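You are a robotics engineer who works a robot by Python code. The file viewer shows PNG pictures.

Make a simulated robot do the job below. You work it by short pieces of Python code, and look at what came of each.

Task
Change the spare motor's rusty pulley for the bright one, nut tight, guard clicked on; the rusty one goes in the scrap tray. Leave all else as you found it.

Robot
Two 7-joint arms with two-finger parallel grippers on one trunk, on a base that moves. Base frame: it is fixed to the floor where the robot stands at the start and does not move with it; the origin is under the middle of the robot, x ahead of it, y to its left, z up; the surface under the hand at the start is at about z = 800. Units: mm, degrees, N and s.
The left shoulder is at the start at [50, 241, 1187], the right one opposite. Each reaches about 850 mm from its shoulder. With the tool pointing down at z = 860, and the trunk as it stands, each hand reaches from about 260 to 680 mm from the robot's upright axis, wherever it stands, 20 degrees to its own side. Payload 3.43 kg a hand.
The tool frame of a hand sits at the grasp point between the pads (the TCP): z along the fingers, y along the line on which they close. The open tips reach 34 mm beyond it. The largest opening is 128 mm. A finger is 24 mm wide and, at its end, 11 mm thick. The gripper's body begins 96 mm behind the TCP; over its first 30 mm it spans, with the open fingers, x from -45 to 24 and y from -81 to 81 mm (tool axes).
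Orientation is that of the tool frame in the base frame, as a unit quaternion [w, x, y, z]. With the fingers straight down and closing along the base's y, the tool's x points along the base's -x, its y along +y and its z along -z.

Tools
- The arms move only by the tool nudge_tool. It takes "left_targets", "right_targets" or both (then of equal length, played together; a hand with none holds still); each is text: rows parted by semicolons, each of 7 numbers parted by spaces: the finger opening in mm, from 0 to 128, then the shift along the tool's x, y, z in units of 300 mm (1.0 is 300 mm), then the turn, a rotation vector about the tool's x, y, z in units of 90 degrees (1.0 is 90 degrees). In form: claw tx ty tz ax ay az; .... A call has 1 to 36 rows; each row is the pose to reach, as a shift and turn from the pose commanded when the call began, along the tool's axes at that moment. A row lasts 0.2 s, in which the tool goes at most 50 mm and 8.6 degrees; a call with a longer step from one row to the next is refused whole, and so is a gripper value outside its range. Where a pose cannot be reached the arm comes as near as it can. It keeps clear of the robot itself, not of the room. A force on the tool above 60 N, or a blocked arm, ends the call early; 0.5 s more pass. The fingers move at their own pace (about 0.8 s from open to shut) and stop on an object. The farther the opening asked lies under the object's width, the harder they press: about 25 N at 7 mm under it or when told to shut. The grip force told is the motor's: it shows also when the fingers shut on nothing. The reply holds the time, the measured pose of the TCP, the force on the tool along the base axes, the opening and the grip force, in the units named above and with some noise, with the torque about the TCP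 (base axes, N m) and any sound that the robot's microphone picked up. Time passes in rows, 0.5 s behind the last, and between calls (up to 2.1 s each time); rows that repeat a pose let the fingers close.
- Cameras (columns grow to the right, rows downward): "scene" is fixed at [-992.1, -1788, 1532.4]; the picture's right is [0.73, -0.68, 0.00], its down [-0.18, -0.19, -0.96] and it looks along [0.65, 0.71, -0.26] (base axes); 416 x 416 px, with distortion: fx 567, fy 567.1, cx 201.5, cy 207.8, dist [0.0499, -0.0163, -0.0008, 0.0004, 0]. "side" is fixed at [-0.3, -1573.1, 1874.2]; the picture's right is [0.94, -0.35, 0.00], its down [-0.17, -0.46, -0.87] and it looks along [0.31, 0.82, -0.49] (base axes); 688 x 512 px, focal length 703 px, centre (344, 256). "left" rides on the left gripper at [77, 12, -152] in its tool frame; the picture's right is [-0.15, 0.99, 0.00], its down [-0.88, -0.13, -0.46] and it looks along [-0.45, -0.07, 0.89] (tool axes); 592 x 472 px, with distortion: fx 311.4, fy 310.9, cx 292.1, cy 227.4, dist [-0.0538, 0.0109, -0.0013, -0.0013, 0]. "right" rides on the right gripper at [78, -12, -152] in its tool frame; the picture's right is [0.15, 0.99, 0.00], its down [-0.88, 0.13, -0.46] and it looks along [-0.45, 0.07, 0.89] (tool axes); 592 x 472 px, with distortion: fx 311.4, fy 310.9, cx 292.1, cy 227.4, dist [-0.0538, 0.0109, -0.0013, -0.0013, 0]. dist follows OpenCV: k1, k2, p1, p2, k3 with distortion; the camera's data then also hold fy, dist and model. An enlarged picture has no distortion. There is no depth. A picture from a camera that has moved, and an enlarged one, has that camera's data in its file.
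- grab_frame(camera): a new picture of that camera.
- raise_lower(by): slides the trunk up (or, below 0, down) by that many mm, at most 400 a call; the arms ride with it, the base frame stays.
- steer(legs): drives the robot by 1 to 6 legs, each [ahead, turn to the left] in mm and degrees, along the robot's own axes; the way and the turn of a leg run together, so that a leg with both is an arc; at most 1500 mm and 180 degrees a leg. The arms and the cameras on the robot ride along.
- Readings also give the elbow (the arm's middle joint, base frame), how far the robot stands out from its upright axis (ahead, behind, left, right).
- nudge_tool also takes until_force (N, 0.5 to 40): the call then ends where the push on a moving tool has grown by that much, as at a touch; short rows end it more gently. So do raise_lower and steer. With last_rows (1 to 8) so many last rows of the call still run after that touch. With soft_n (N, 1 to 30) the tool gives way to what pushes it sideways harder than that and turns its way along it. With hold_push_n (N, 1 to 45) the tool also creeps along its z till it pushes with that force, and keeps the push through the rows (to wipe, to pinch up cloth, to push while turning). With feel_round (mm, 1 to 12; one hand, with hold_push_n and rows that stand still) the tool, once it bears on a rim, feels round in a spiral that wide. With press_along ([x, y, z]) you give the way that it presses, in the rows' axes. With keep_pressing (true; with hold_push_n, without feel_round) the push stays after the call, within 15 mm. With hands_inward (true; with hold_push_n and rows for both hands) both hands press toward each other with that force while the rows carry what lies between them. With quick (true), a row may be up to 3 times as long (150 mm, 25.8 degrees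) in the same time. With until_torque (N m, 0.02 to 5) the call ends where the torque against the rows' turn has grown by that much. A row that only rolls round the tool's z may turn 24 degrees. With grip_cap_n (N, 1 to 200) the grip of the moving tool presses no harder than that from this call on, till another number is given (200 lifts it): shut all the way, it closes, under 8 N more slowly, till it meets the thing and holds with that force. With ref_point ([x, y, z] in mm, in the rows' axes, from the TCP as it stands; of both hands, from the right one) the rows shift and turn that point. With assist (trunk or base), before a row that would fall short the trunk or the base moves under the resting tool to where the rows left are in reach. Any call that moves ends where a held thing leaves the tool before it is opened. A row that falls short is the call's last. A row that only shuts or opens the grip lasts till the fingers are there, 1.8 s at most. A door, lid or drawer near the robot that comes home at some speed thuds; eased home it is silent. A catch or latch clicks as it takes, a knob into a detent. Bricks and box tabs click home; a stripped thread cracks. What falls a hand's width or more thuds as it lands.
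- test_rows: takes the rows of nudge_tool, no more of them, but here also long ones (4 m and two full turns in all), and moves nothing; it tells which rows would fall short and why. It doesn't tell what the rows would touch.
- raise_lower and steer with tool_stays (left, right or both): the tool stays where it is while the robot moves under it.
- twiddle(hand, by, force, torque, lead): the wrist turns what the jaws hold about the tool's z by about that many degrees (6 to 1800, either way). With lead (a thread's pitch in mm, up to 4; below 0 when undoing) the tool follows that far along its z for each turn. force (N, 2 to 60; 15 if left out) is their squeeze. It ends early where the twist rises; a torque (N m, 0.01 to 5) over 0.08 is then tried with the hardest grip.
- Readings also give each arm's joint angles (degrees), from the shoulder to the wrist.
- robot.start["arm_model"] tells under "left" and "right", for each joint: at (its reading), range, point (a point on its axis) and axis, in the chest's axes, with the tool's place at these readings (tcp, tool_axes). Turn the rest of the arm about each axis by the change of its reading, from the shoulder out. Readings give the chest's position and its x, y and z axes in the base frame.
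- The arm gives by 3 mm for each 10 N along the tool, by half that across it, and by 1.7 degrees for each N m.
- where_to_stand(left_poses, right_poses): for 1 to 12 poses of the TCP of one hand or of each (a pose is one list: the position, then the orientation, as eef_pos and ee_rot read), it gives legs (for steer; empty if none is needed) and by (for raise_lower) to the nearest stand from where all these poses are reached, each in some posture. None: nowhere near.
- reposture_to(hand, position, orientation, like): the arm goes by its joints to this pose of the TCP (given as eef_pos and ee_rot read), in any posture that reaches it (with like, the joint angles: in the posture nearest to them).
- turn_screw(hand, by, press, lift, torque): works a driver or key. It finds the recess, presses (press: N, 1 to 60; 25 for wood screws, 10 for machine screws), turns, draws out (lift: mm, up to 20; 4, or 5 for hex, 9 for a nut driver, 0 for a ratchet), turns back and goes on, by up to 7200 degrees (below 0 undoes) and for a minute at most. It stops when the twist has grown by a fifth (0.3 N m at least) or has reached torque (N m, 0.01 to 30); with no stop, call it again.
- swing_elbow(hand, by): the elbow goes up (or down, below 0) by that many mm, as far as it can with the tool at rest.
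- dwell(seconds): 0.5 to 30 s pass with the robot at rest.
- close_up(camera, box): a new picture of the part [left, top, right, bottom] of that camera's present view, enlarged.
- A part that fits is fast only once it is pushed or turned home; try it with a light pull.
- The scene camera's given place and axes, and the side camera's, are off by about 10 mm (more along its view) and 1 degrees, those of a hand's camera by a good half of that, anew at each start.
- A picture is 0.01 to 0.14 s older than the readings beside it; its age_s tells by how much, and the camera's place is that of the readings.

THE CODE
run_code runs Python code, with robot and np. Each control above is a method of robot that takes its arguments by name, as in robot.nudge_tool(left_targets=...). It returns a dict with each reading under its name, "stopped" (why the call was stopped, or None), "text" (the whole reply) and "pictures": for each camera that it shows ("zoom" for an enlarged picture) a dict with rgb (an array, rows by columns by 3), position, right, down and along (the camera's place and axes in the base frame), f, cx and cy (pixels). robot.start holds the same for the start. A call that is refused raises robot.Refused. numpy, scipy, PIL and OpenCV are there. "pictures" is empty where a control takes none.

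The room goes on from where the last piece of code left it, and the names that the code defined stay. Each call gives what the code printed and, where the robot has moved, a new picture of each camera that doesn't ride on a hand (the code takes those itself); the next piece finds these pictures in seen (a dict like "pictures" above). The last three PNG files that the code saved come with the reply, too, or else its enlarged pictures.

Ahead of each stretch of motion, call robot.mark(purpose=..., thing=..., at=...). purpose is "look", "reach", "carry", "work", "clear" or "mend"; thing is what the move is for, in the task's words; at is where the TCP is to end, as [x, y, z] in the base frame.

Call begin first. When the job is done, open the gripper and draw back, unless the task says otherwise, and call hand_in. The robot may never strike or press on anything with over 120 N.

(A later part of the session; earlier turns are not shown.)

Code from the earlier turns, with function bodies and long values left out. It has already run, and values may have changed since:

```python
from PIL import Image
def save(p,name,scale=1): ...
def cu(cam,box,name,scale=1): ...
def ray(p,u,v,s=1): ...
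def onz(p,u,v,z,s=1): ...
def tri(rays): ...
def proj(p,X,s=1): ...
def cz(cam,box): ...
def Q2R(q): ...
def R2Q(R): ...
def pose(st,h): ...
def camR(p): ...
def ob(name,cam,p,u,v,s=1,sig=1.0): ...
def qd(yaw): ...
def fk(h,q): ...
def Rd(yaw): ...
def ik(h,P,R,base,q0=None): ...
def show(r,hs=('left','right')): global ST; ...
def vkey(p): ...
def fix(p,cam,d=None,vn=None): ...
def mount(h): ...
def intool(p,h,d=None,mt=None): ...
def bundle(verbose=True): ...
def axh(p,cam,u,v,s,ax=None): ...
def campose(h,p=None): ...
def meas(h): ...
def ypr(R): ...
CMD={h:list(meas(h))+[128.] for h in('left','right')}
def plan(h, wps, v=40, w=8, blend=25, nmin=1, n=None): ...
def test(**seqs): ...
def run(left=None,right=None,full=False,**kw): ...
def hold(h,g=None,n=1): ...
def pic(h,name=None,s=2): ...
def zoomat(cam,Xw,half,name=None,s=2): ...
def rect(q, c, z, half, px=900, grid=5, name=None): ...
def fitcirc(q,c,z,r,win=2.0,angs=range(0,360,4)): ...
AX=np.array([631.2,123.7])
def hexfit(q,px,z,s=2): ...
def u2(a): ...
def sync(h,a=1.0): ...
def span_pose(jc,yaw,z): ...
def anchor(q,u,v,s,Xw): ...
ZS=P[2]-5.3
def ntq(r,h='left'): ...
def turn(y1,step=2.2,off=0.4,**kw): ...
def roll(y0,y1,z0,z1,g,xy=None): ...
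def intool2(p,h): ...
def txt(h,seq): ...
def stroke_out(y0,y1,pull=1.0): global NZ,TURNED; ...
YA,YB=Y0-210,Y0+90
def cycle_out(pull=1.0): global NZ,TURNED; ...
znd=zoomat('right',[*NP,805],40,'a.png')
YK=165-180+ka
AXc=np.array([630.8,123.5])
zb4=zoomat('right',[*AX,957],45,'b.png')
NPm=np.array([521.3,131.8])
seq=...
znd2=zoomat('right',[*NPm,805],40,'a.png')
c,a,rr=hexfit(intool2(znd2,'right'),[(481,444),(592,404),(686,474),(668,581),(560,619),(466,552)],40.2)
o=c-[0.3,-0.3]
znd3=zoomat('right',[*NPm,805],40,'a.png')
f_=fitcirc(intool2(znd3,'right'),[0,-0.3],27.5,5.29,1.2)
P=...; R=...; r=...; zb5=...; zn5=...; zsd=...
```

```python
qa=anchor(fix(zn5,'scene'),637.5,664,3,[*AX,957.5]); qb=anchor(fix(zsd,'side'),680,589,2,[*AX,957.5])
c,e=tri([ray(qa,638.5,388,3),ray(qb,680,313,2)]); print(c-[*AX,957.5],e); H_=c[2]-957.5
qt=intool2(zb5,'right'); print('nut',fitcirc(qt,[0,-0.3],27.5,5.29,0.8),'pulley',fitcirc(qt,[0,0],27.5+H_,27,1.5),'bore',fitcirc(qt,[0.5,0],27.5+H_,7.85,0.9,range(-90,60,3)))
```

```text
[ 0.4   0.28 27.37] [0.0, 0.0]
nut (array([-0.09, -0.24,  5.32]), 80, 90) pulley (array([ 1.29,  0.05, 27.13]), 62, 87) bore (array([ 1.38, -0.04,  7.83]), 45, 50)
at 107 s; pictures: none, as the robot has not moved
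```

```python
P,R,g=CMD['right']; NXY=(P+R.apply([0.95,0.15,0]))[:2]; ZSEAT=P[2]-(H_-8.0); print(NXY,ZSEAT)
r=run(right=[(np.array([*NXY,P[2]-d]),R,10) for d in (3,6,8,10,12,13.5,15,16,17,18)],until_force=4)
zb5=zoomat('right',[*AX,970],40,'b.png'); zn5=zoomat('scene',[*AX,962],50,'c.png',3); zsd=zoomat('side',[*AX,965],45,'a.png')
```

```text
[630.08 122.86] 991.6349960609247
t 109.6 stopped: stopped in row 9 (right hand): the force on the tool changed by as much as was asked; the commanded pose now lies on the row's line, as far along as the tool got base [234.4, 2.3, -0.1] chest [236.2, -0.6, 1180.5]
  right [631.1 122.9 998.1] ypr [50.57 -0.35 -0.21] F [0.2, -1.0, 0.1] T [-0.01, 0.04, -0.03] w 16.6 gf 17.8 q [94.6, -9.5, -85.1, 76.0, -86.8, 95.4, -144.9]
   right joints allow a turn about the tool's z of : [320.0, -20.0]
   stopped in row 9 (right hand) : the force on the tool changed by as much as was asked; the commanded pose now lies on the row's line, as far along as the tool got
   right meas-cmd [1.78 1.05 5.12] [-0.31 -0.31 -0.23]
at 110 s; pictures: scene, side, b.png, c.png, a.png
```

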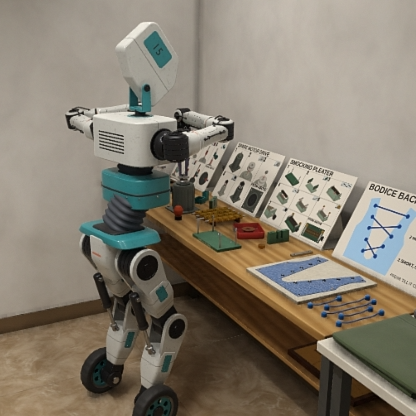

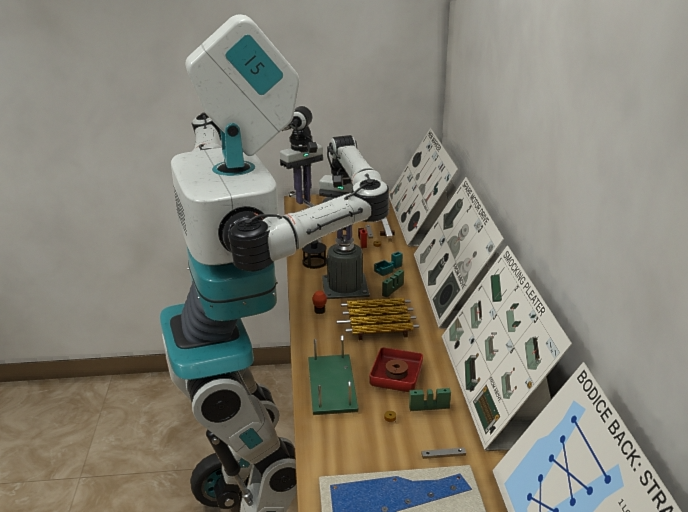

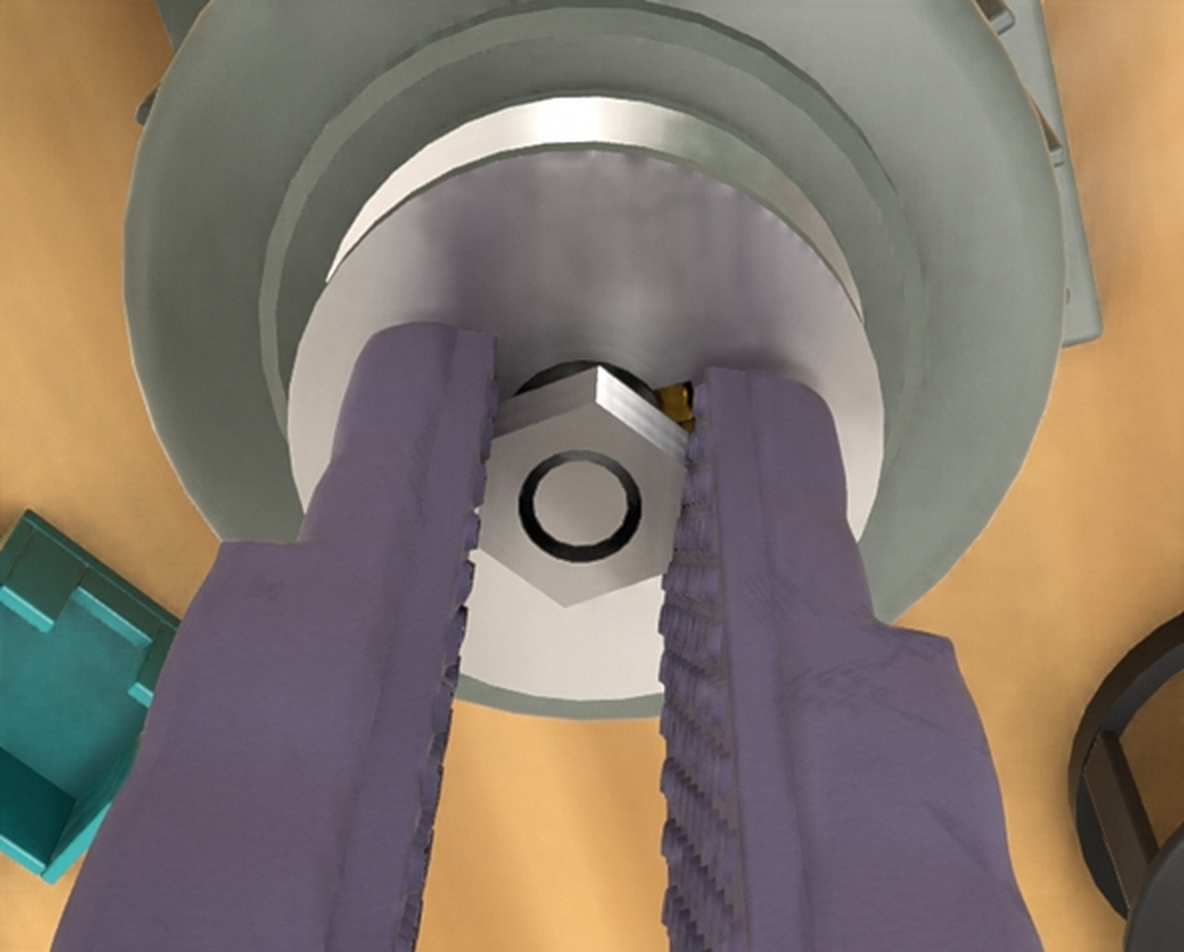

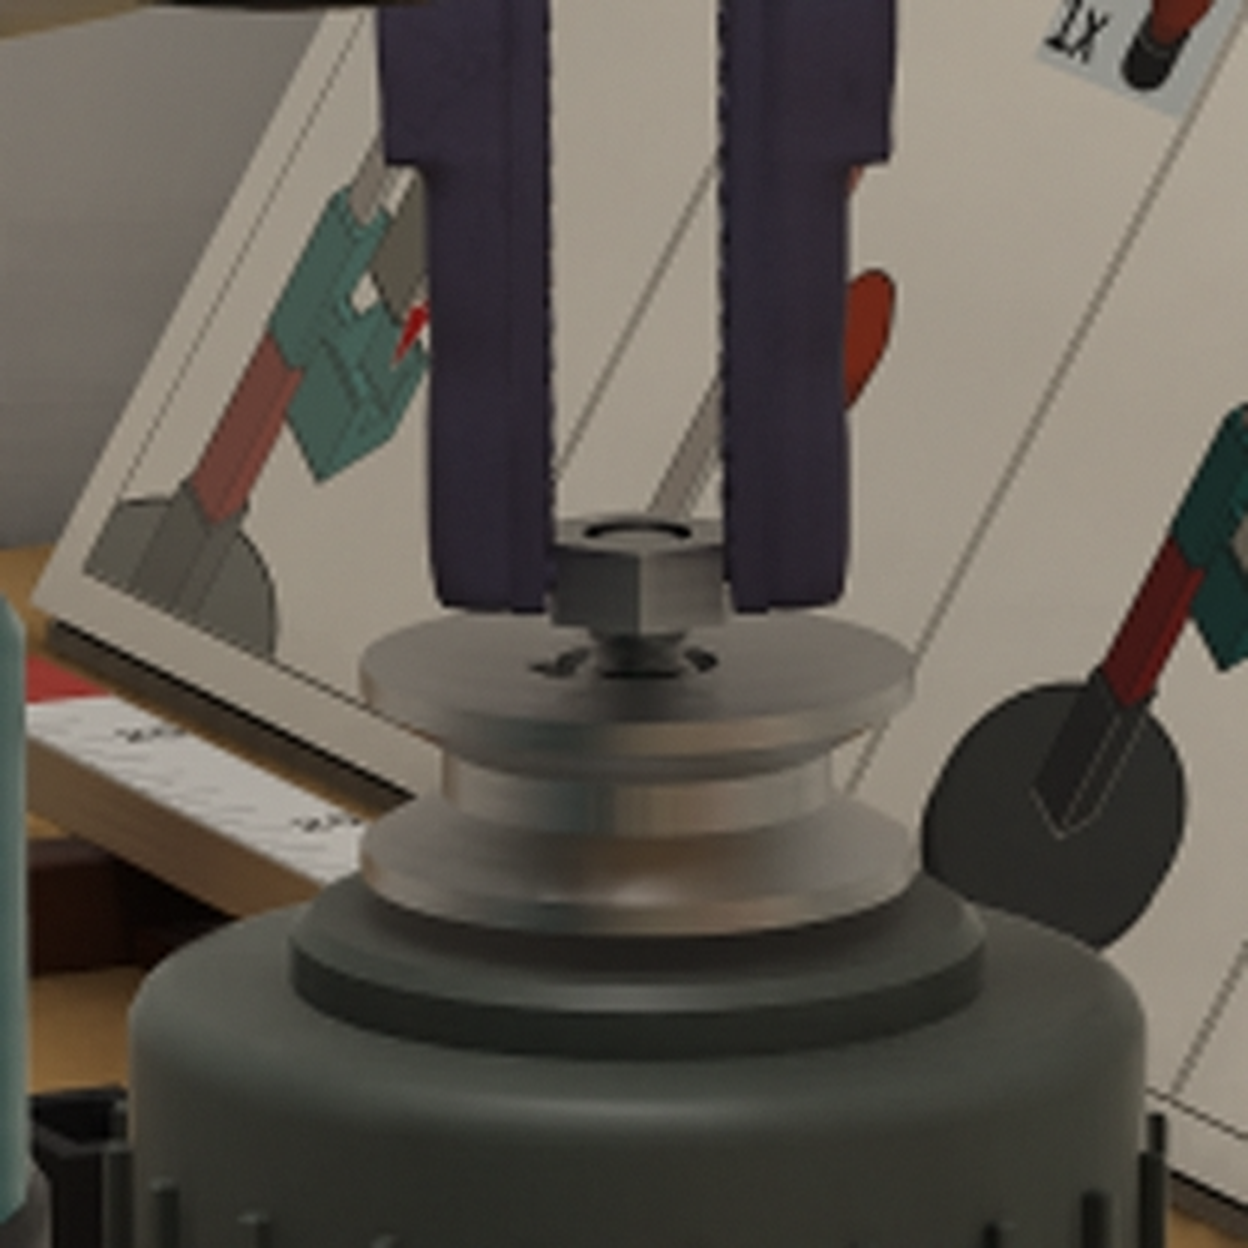

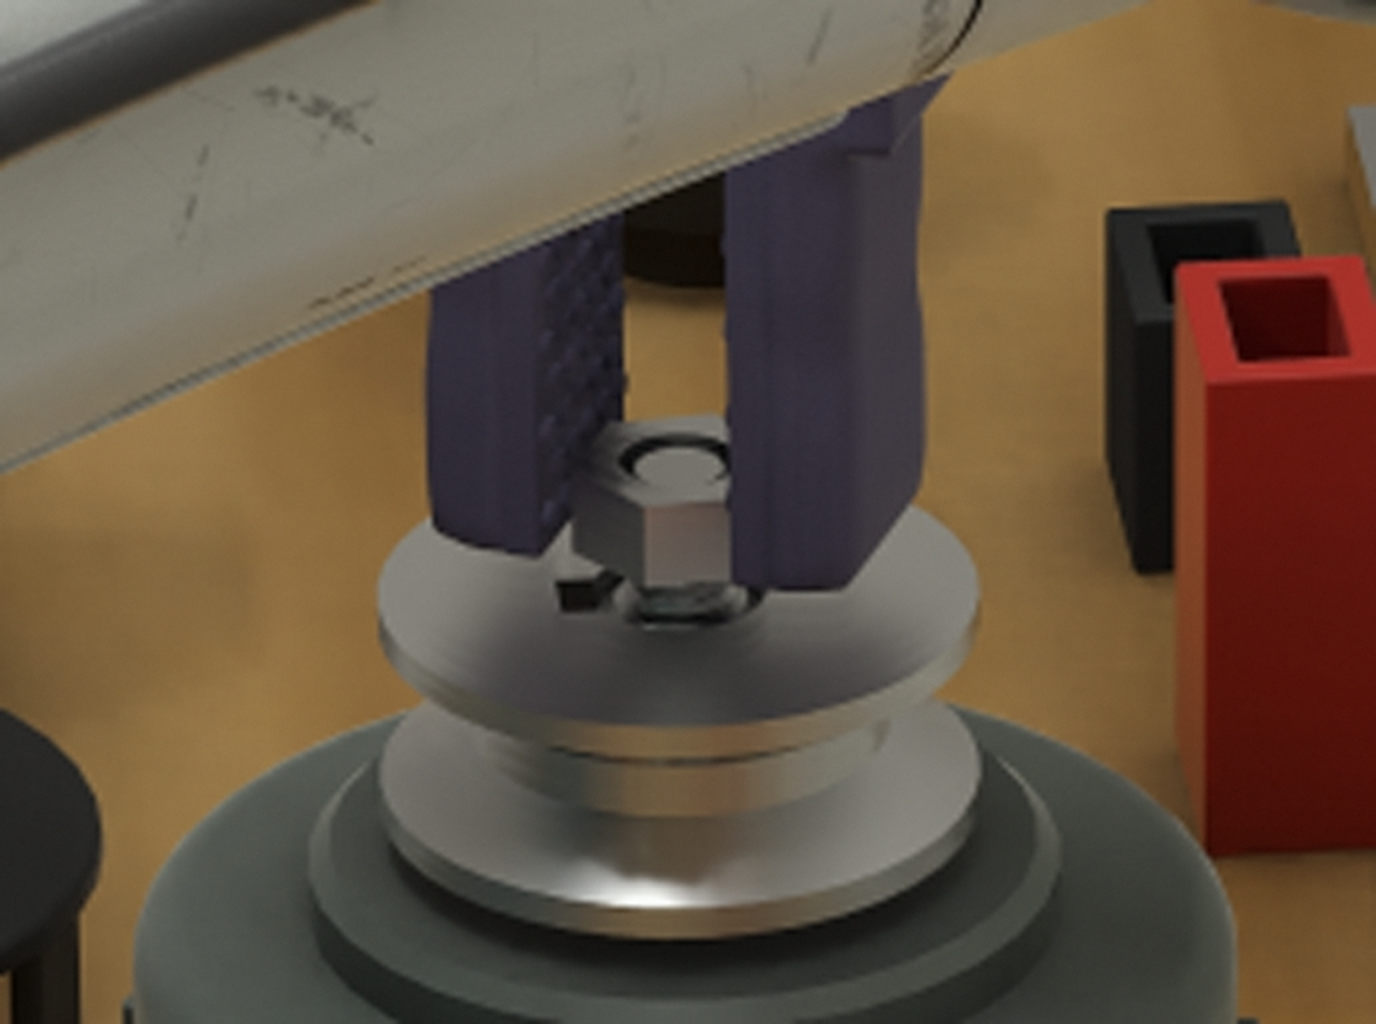

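```python
NZ=ZSEAT+5.05; CMD['right']=[np.array([*NXY,NZ]),Rd(YB),10]; TIN=0
robot.mark(purpose='work',thing='nut',at=[*NXY,ZSEAT])
seq=[(np.array([*NXY,NZ-1.0]),Rd(YB-8),10)]+roll(YB-8,YA,NZ-1.0,NZ-2.2,10)
r=run(right=seq,until_torque=0.3); NZ-=1.25; TIN+=300
zb5=zoomat('right',[*AX,970],40,'b.png'); zn5=zoomat('scene',[*AX,962],50,'c.png',3); zsd=zoomat('side',[*AX,965],45,'a.png')
```

```text
t 112.8 stopped: None base [234.4, 2.2, -0.1] chest [236.1, -0.9, 1180.6]
  right [631.9 121.4 996.5] ypr [110.52  -0.22   0.12] F [1.1, -1.2, 3.4] T [-0.09, -0.1, -0.01] w 16.6 gf 18.0 q [101.2, -9.0, -92.8, 76.4, -78.5, 88.1, 154.3]
   right joints allow a turn about the tool's z of : [20.0, -320.0]
   right meas-cmd [ 1.86 -0.25  2.25] [ 0.12 -0.24 -0.2 ]
at 113 s; pictures: scene, side, b.png, c.png, a.png
```

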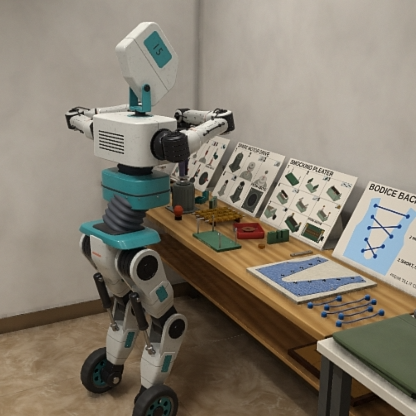

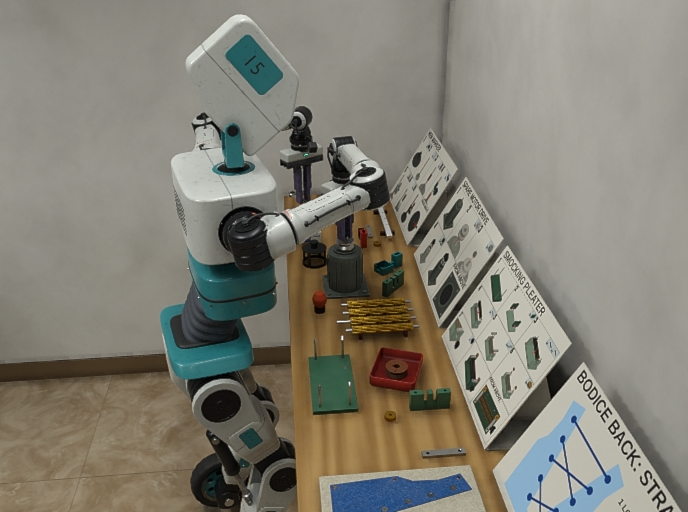

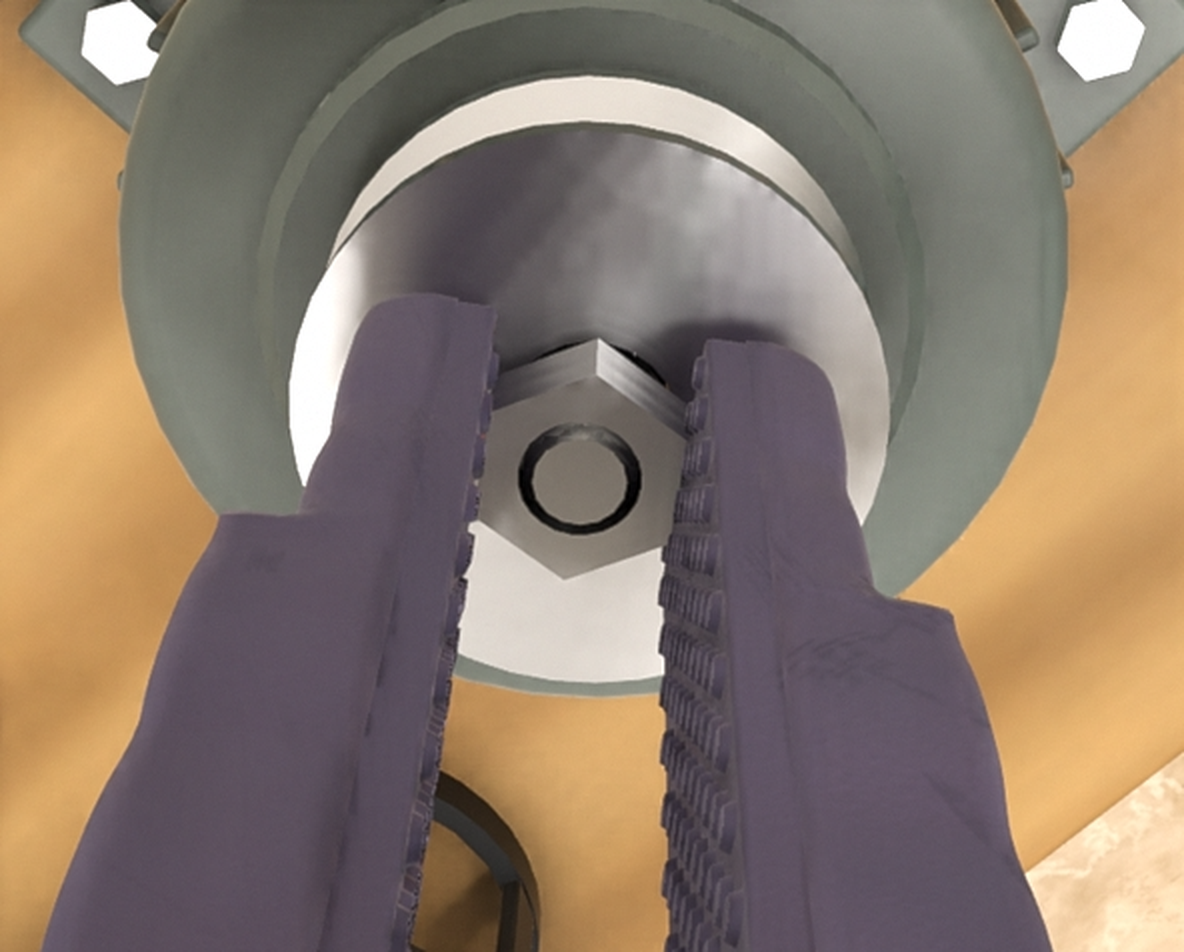

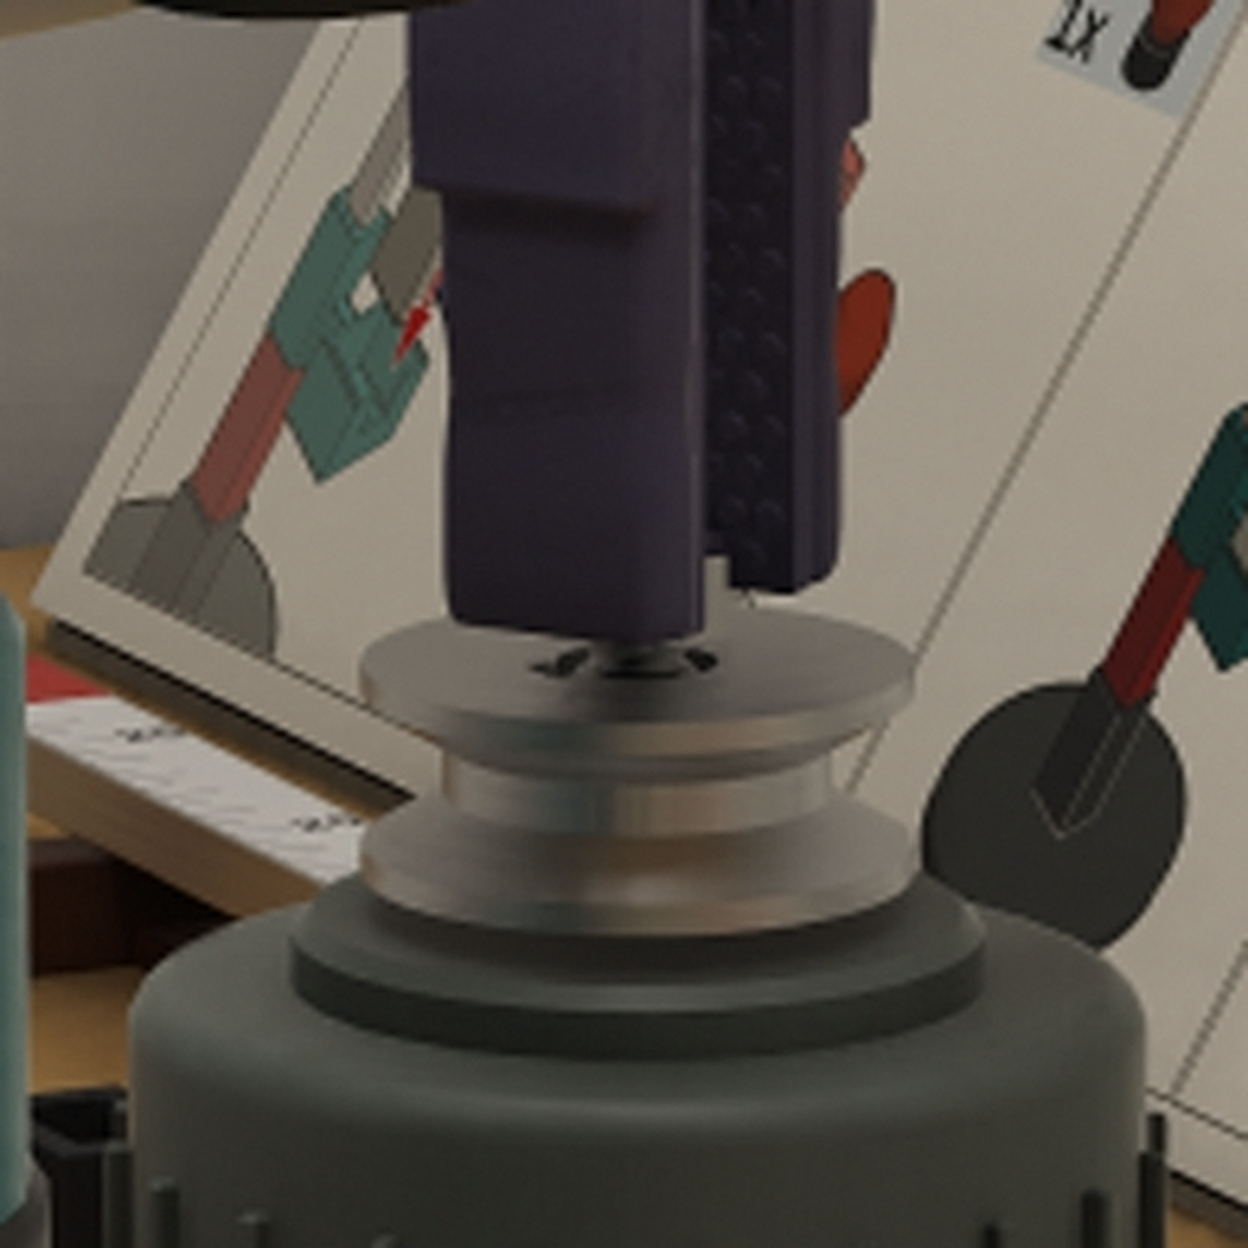

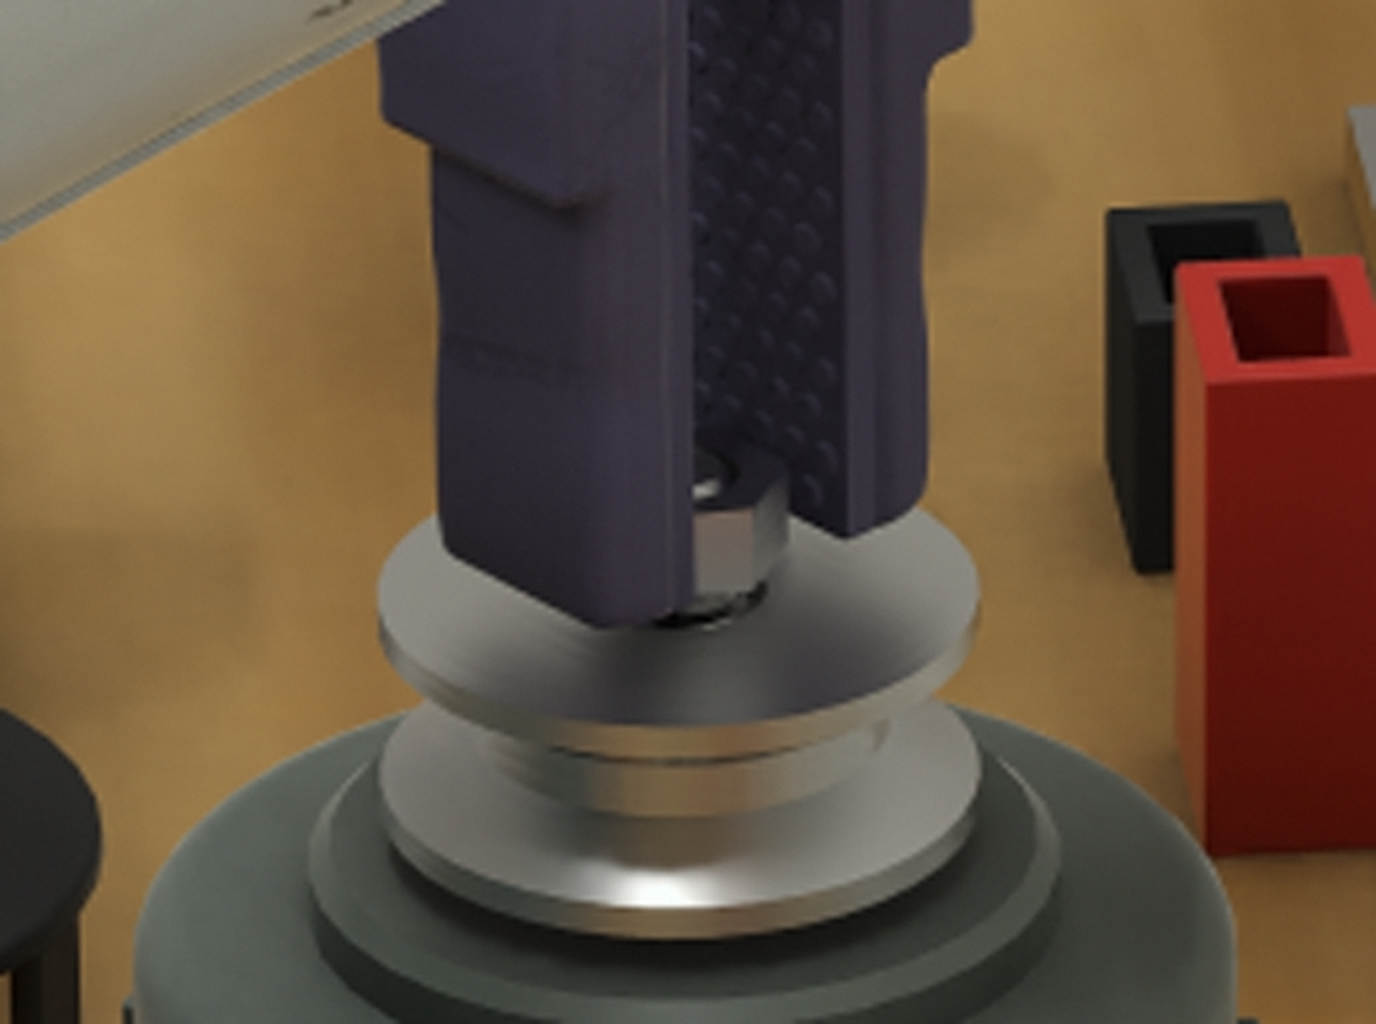

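```python
ims=[]
for i in range(4):
    P,R,g=CMD['right']
    r=run(right=[(P,R,27)]+roll(YA,YB,P[2]+0.4,NZ,27)+[(np.array([*NXY,NZ]),Rd(YB),10)])
    ims.append(zoomat('scene',[*AX,962],50)['rgb'])
    if r['stopped'] or not 15.5<r['right_gripper_width']<17.5: break
    if i<2: seq=roll(YB,YA,NZ-0.2,NZ-1.65,10)
    else: seq=[(np.array([*NXY,NZ-0.2-1.25*k/20]),Rd(YB-15*k),10) for k in range(1,21)]
    r=run(right=seq,until_torque=0.14)
    if r['stopped'] or 'heard' in r: break
    NZ-=1.25; TIN+=300
    if NZ<ZSEAT+0.3: break
print(TIN,NZ-ZSEAT)
Image.fromarray(np.hstack(ims)).save('a.png'); zb5=zoomat('right',[*AX,966],40,'b.png'); zn5=zoomat('scene',[*AX,962],50,'c.png',3)
```

```text
t 117.3 stopped: None base [234.5, 2.2, -0.1] chest [236.4, -0.8, 1180.6]
  right [631.4 121.6 996.4] ypr [50.67 -0.1   0.05] F [1.0, -2.1, 0.0] T [0.02, 0.01, 0.01] w 16.5 gf 24.8 q [94.5, -9.2, -85.3, 76.3, -86.8, 94.9, -145.0]
   right joints allow a turn about the tool's z of : [320.0, -20.0]
   right meas-cmd [ 1.81 -0.66  1.88] [ 0.01 -0.17 -0.04]
t 120.4 stopped: None base [234.4, 2.2, -0.1] chest [237.4, -0.6, 1182.1]
  right [630.5 123.1 995.4] ypr [110.62  -0.22  -0.29] F [2.0, -1.8, 0.2] T [0.0, 0.0, 0.0] w 16.5 gf 25.0 q [100.6, -9.4, -92.6, 76.1, -79.1, 88.7, 154.3]
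   right joints allow a turn about the tool's z of : [20.0, -320.0]
   right meas-cmd [1.41 0.82 1.65] [-0.28 -0.25 -0.14]
t 125.2 stopped: None base [234.5, 2.2, -0.1] chest [237.4, -0.6, 1182.1]
  right [632.2 122.8 996. ] ypr [50.57 -0.15 -0.05] F [2.0, -2.1, 0.4] T [-0.04, 0.0, 0.02] w 16.5 gf 25.3 q [94.3, -9.3, -85.4, 76.2, -86.8, 94.8, -145.1]
   right joints allow a turn about the tool's z of : [320.0, -20.0]
   right meas-cmd [ 1.71 -0.38  1.6 ] [-0.08 -0.09 -0.13]
t 128.3 stopped: None base [234.4, 2.2, -0.1] chest [236.9, -0.1, 1180.8]
  right [630.9 122.9 995.3] ypr [110.52  -0.28  -0.2 ] F [3.4, 0.0, 2.6] T [0.01, -0.16, 0.02] w 16.5 gf 24.4 q [101.0, -9.4, -93.0, 76.2, -78.6, 88.3, 154.4]
   right joints allow a turn about the tool's z of : [20.0, -320.0]
   right meas-cmd [1.02 1.08 2.45] [-0.22 -0.3  -0.21]
t 132.6 stopped: None base [234.4, 2.2, -0.1] chest [236.7, 0.0, 1180.8]
  right [631.3 122.6 993.9] ypr [50.82  0.05 -0.15] F [0.8, -1.3, -0.1] T [-0.02, 0.0, 0.02] w 16.6 gf 15.4 q [94.3, -9.2, -85.5, 76.4, -86.8, 94.8, -145.2]
   right joints allow a turn about the tool's z of : [320.0, -20.0]
   right meas-cmd [ 1.48 -0.43  1.36] [-0.12 -0.05  0.1 ]
t 135.5 stopped: stopped in row 13 (right hand): the torque grew by the amount asked; the commanded pose is now the measured one base [234.4, 2.2, -0.1] chest [236.9, -0.9, 1183.4]
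  right [631.3 123.9 992.8] ypr [-109.95   -0.25    0.04] F [0.4, 0.6, 0.0] T [-0.03, -0.02, 0.08] w 16.2 gf 22.0 q [95.7, -9.1, -87.7, 76.5, -85.1, 92.5, 15.5]
   right joints allow a turn about the tool's z of : [160.0, -180.0]
   stopped in row 13 (right hand) : the torque grew by the amount asked; the commanded pose is now the measured one
   right meas-cmd [1.69 1.08 1.39] [ -0.32  -0.22 139.27]
900 1.2999999999999545
at 135 s; pictures: scene, side, a.png, b.png, c.png
```

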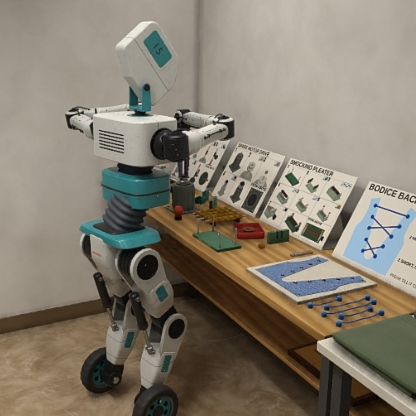

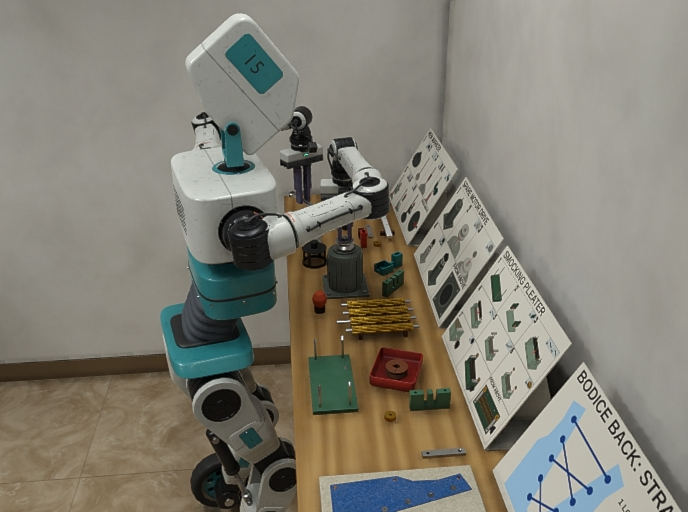

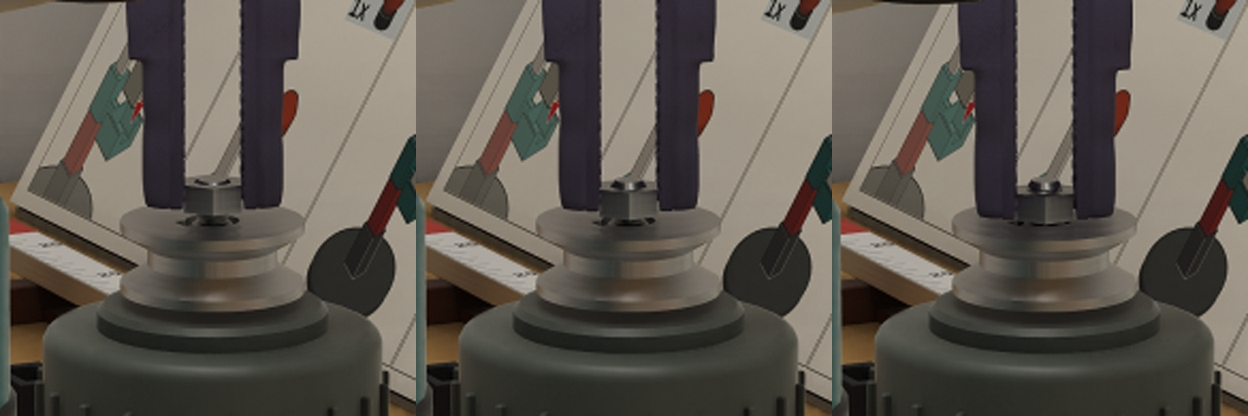

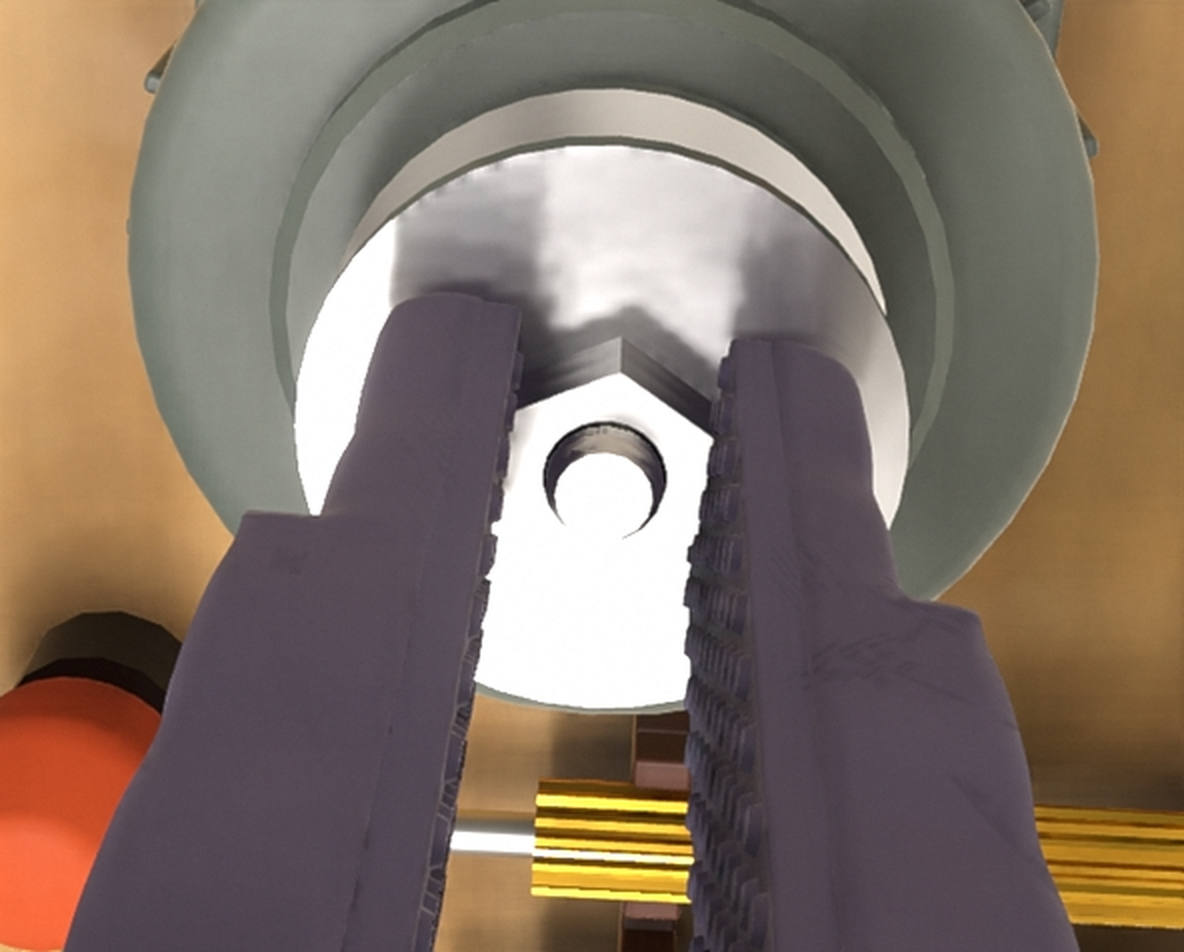

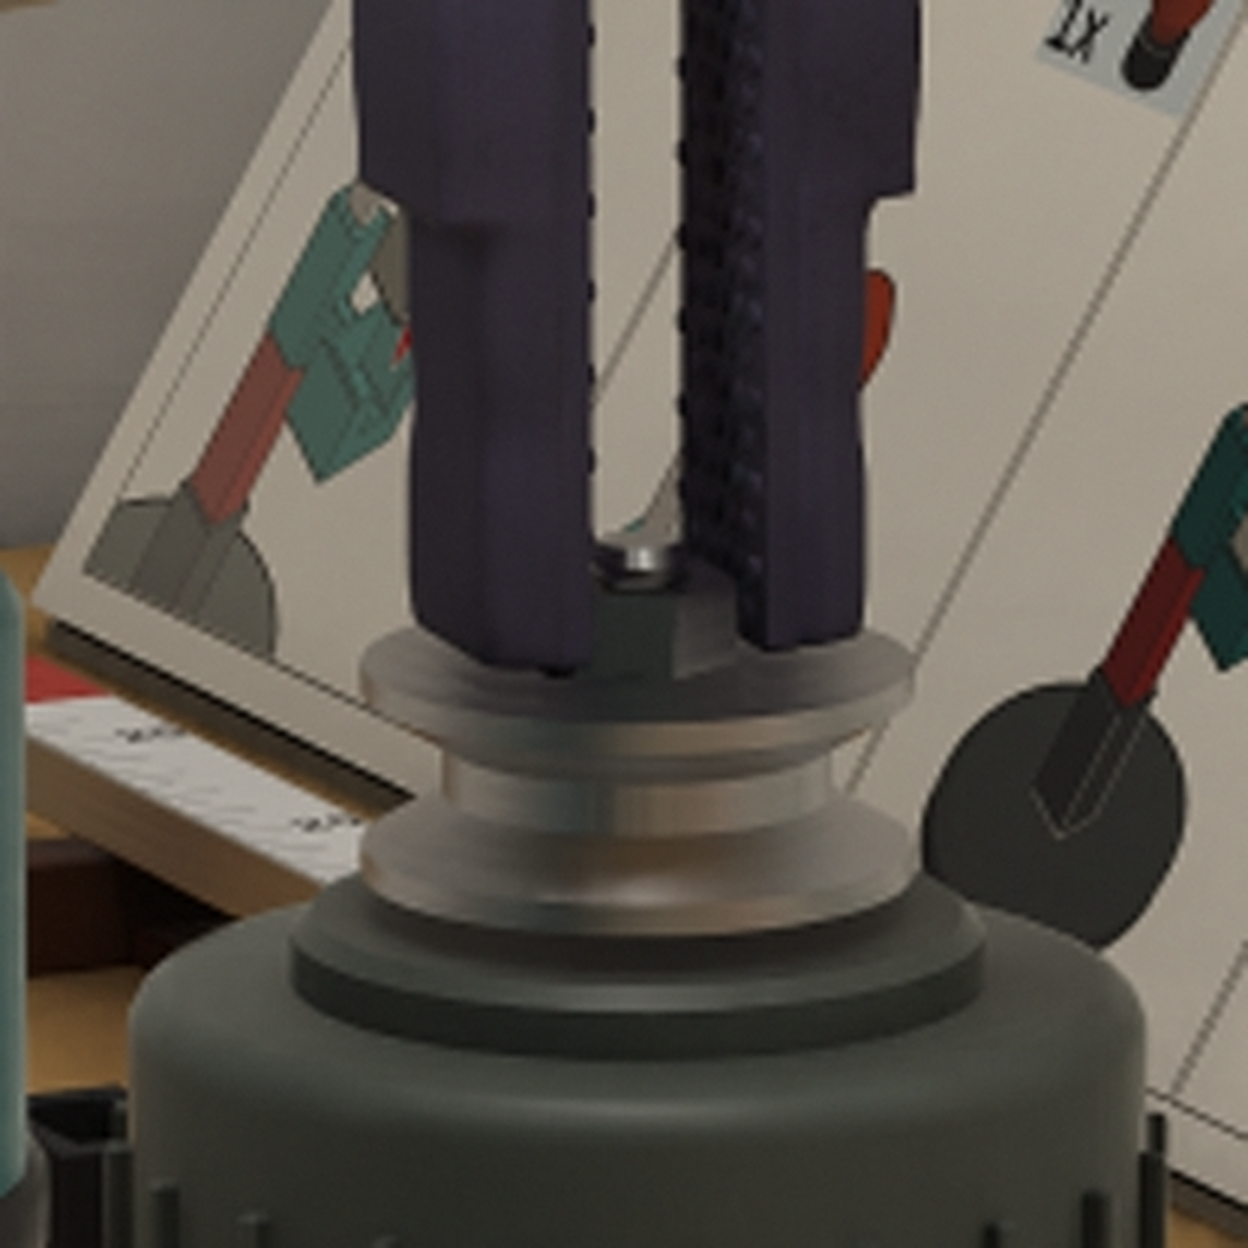

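```python
P,R,g=CMD['right']
robot.mark(purpose='clear',thing='nut',at=[655,-125,1100])
r=run(right=hold('right',30))
zb5=zoomat('right',[*AX,966],40)
NA=130.2; YS=NA-15
sr=plan('right',[(P+[0,0,30],-108,34),([640,20,1070],-70,70),([655,-125,1100],-25,110)],v=38,blend=14)
Pp,Rp=span_pose(AX+27*u2(NA),YS,ZS+4.5)
sl=plan('left',[(Pp+[*(18*u2(NA)),6],YS,0),(Pp,YS,0)],v=30,blend=15); sl=hold('left',n=len(sr)-len(sl))+sl
print(len(sr),len(sl)); test(left=sl,right=sr)
robot.mark(purpose='carry',thing='spanner to the nut',at=list(Pp))
r=run(left=sl,right=sr)
zl12=cu('left',[230,0,370,260],'a.png',2); zn3=zoomat('right',[*(AX+12*u2(NA)),963],40,'b.png'); zn4=zoomat('scene',[*(AX+25*u2(105)),962],50,'c.png',3)
```

```text
t 136.1 stopped: None base [234.4, 2.2, -0.1] chest [236.9, -1.0, 1183.4]
  right [631.4 123.8 992.7] ypr [-110.11   -0.25    0.04] F [-0.5, -0.2, 0.1] T [0.04, -0.03, 0.0] w 30.3 gf 0.1 q [95.7, -9.1, -87.7, 76.5, -85.1, 92.5, 15.5]
   left_mean force : [-0.28, -0.04, -1.6]
   right_mean force : [0.23, -0.2, -0.12]
   right joints allow a turn about the tool's z of : [160.0, -180.0]
   right meas-cmd [ 0.1  -0.05 -0.13] [-0.02 -0.   -0.08]
13 13
every row is in reach
t 139.2 stopped: None base [234.4, 2.2, -0.1] chest [236.9, -0.9, 1183.4]
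  left [562.4 253.4 997.6] ypr [115.58   0.22  -0.13] F [-0.8, 0.6, -1.0] T [0.02, 0.01, 0.0] w 16.6 gf 25.4 q [103.4, 67.5, -93.2, 133.1, -79.8, 93.2, 1.6]
  right [ 656.4 -127.1 1100.5] ypr [-24.71   0.06   0.25] F [-0.4, -0.5, -0.3] T [-0.01, 0.02, 0.0] w 110.4 gf 0.2 q [106.8, 33.4, -82.7, 101.6, -72.4, 102.7, -84.3]
   left joints allow a turn about the tool's z of : [170.0, -170.0]
   right joints allow a turn about the tool's z of : [280.0, -90.0]
   left meas-cmd [ 1.47 -0.68  0.6 ] [-0.11  0.24  0.35]
   right meas-cmd [ 1.46 -2.05  0.41] [0.3  0.04 0.23]
at 139 s; pictures: scene, side, a.png, b.png, c.png
```

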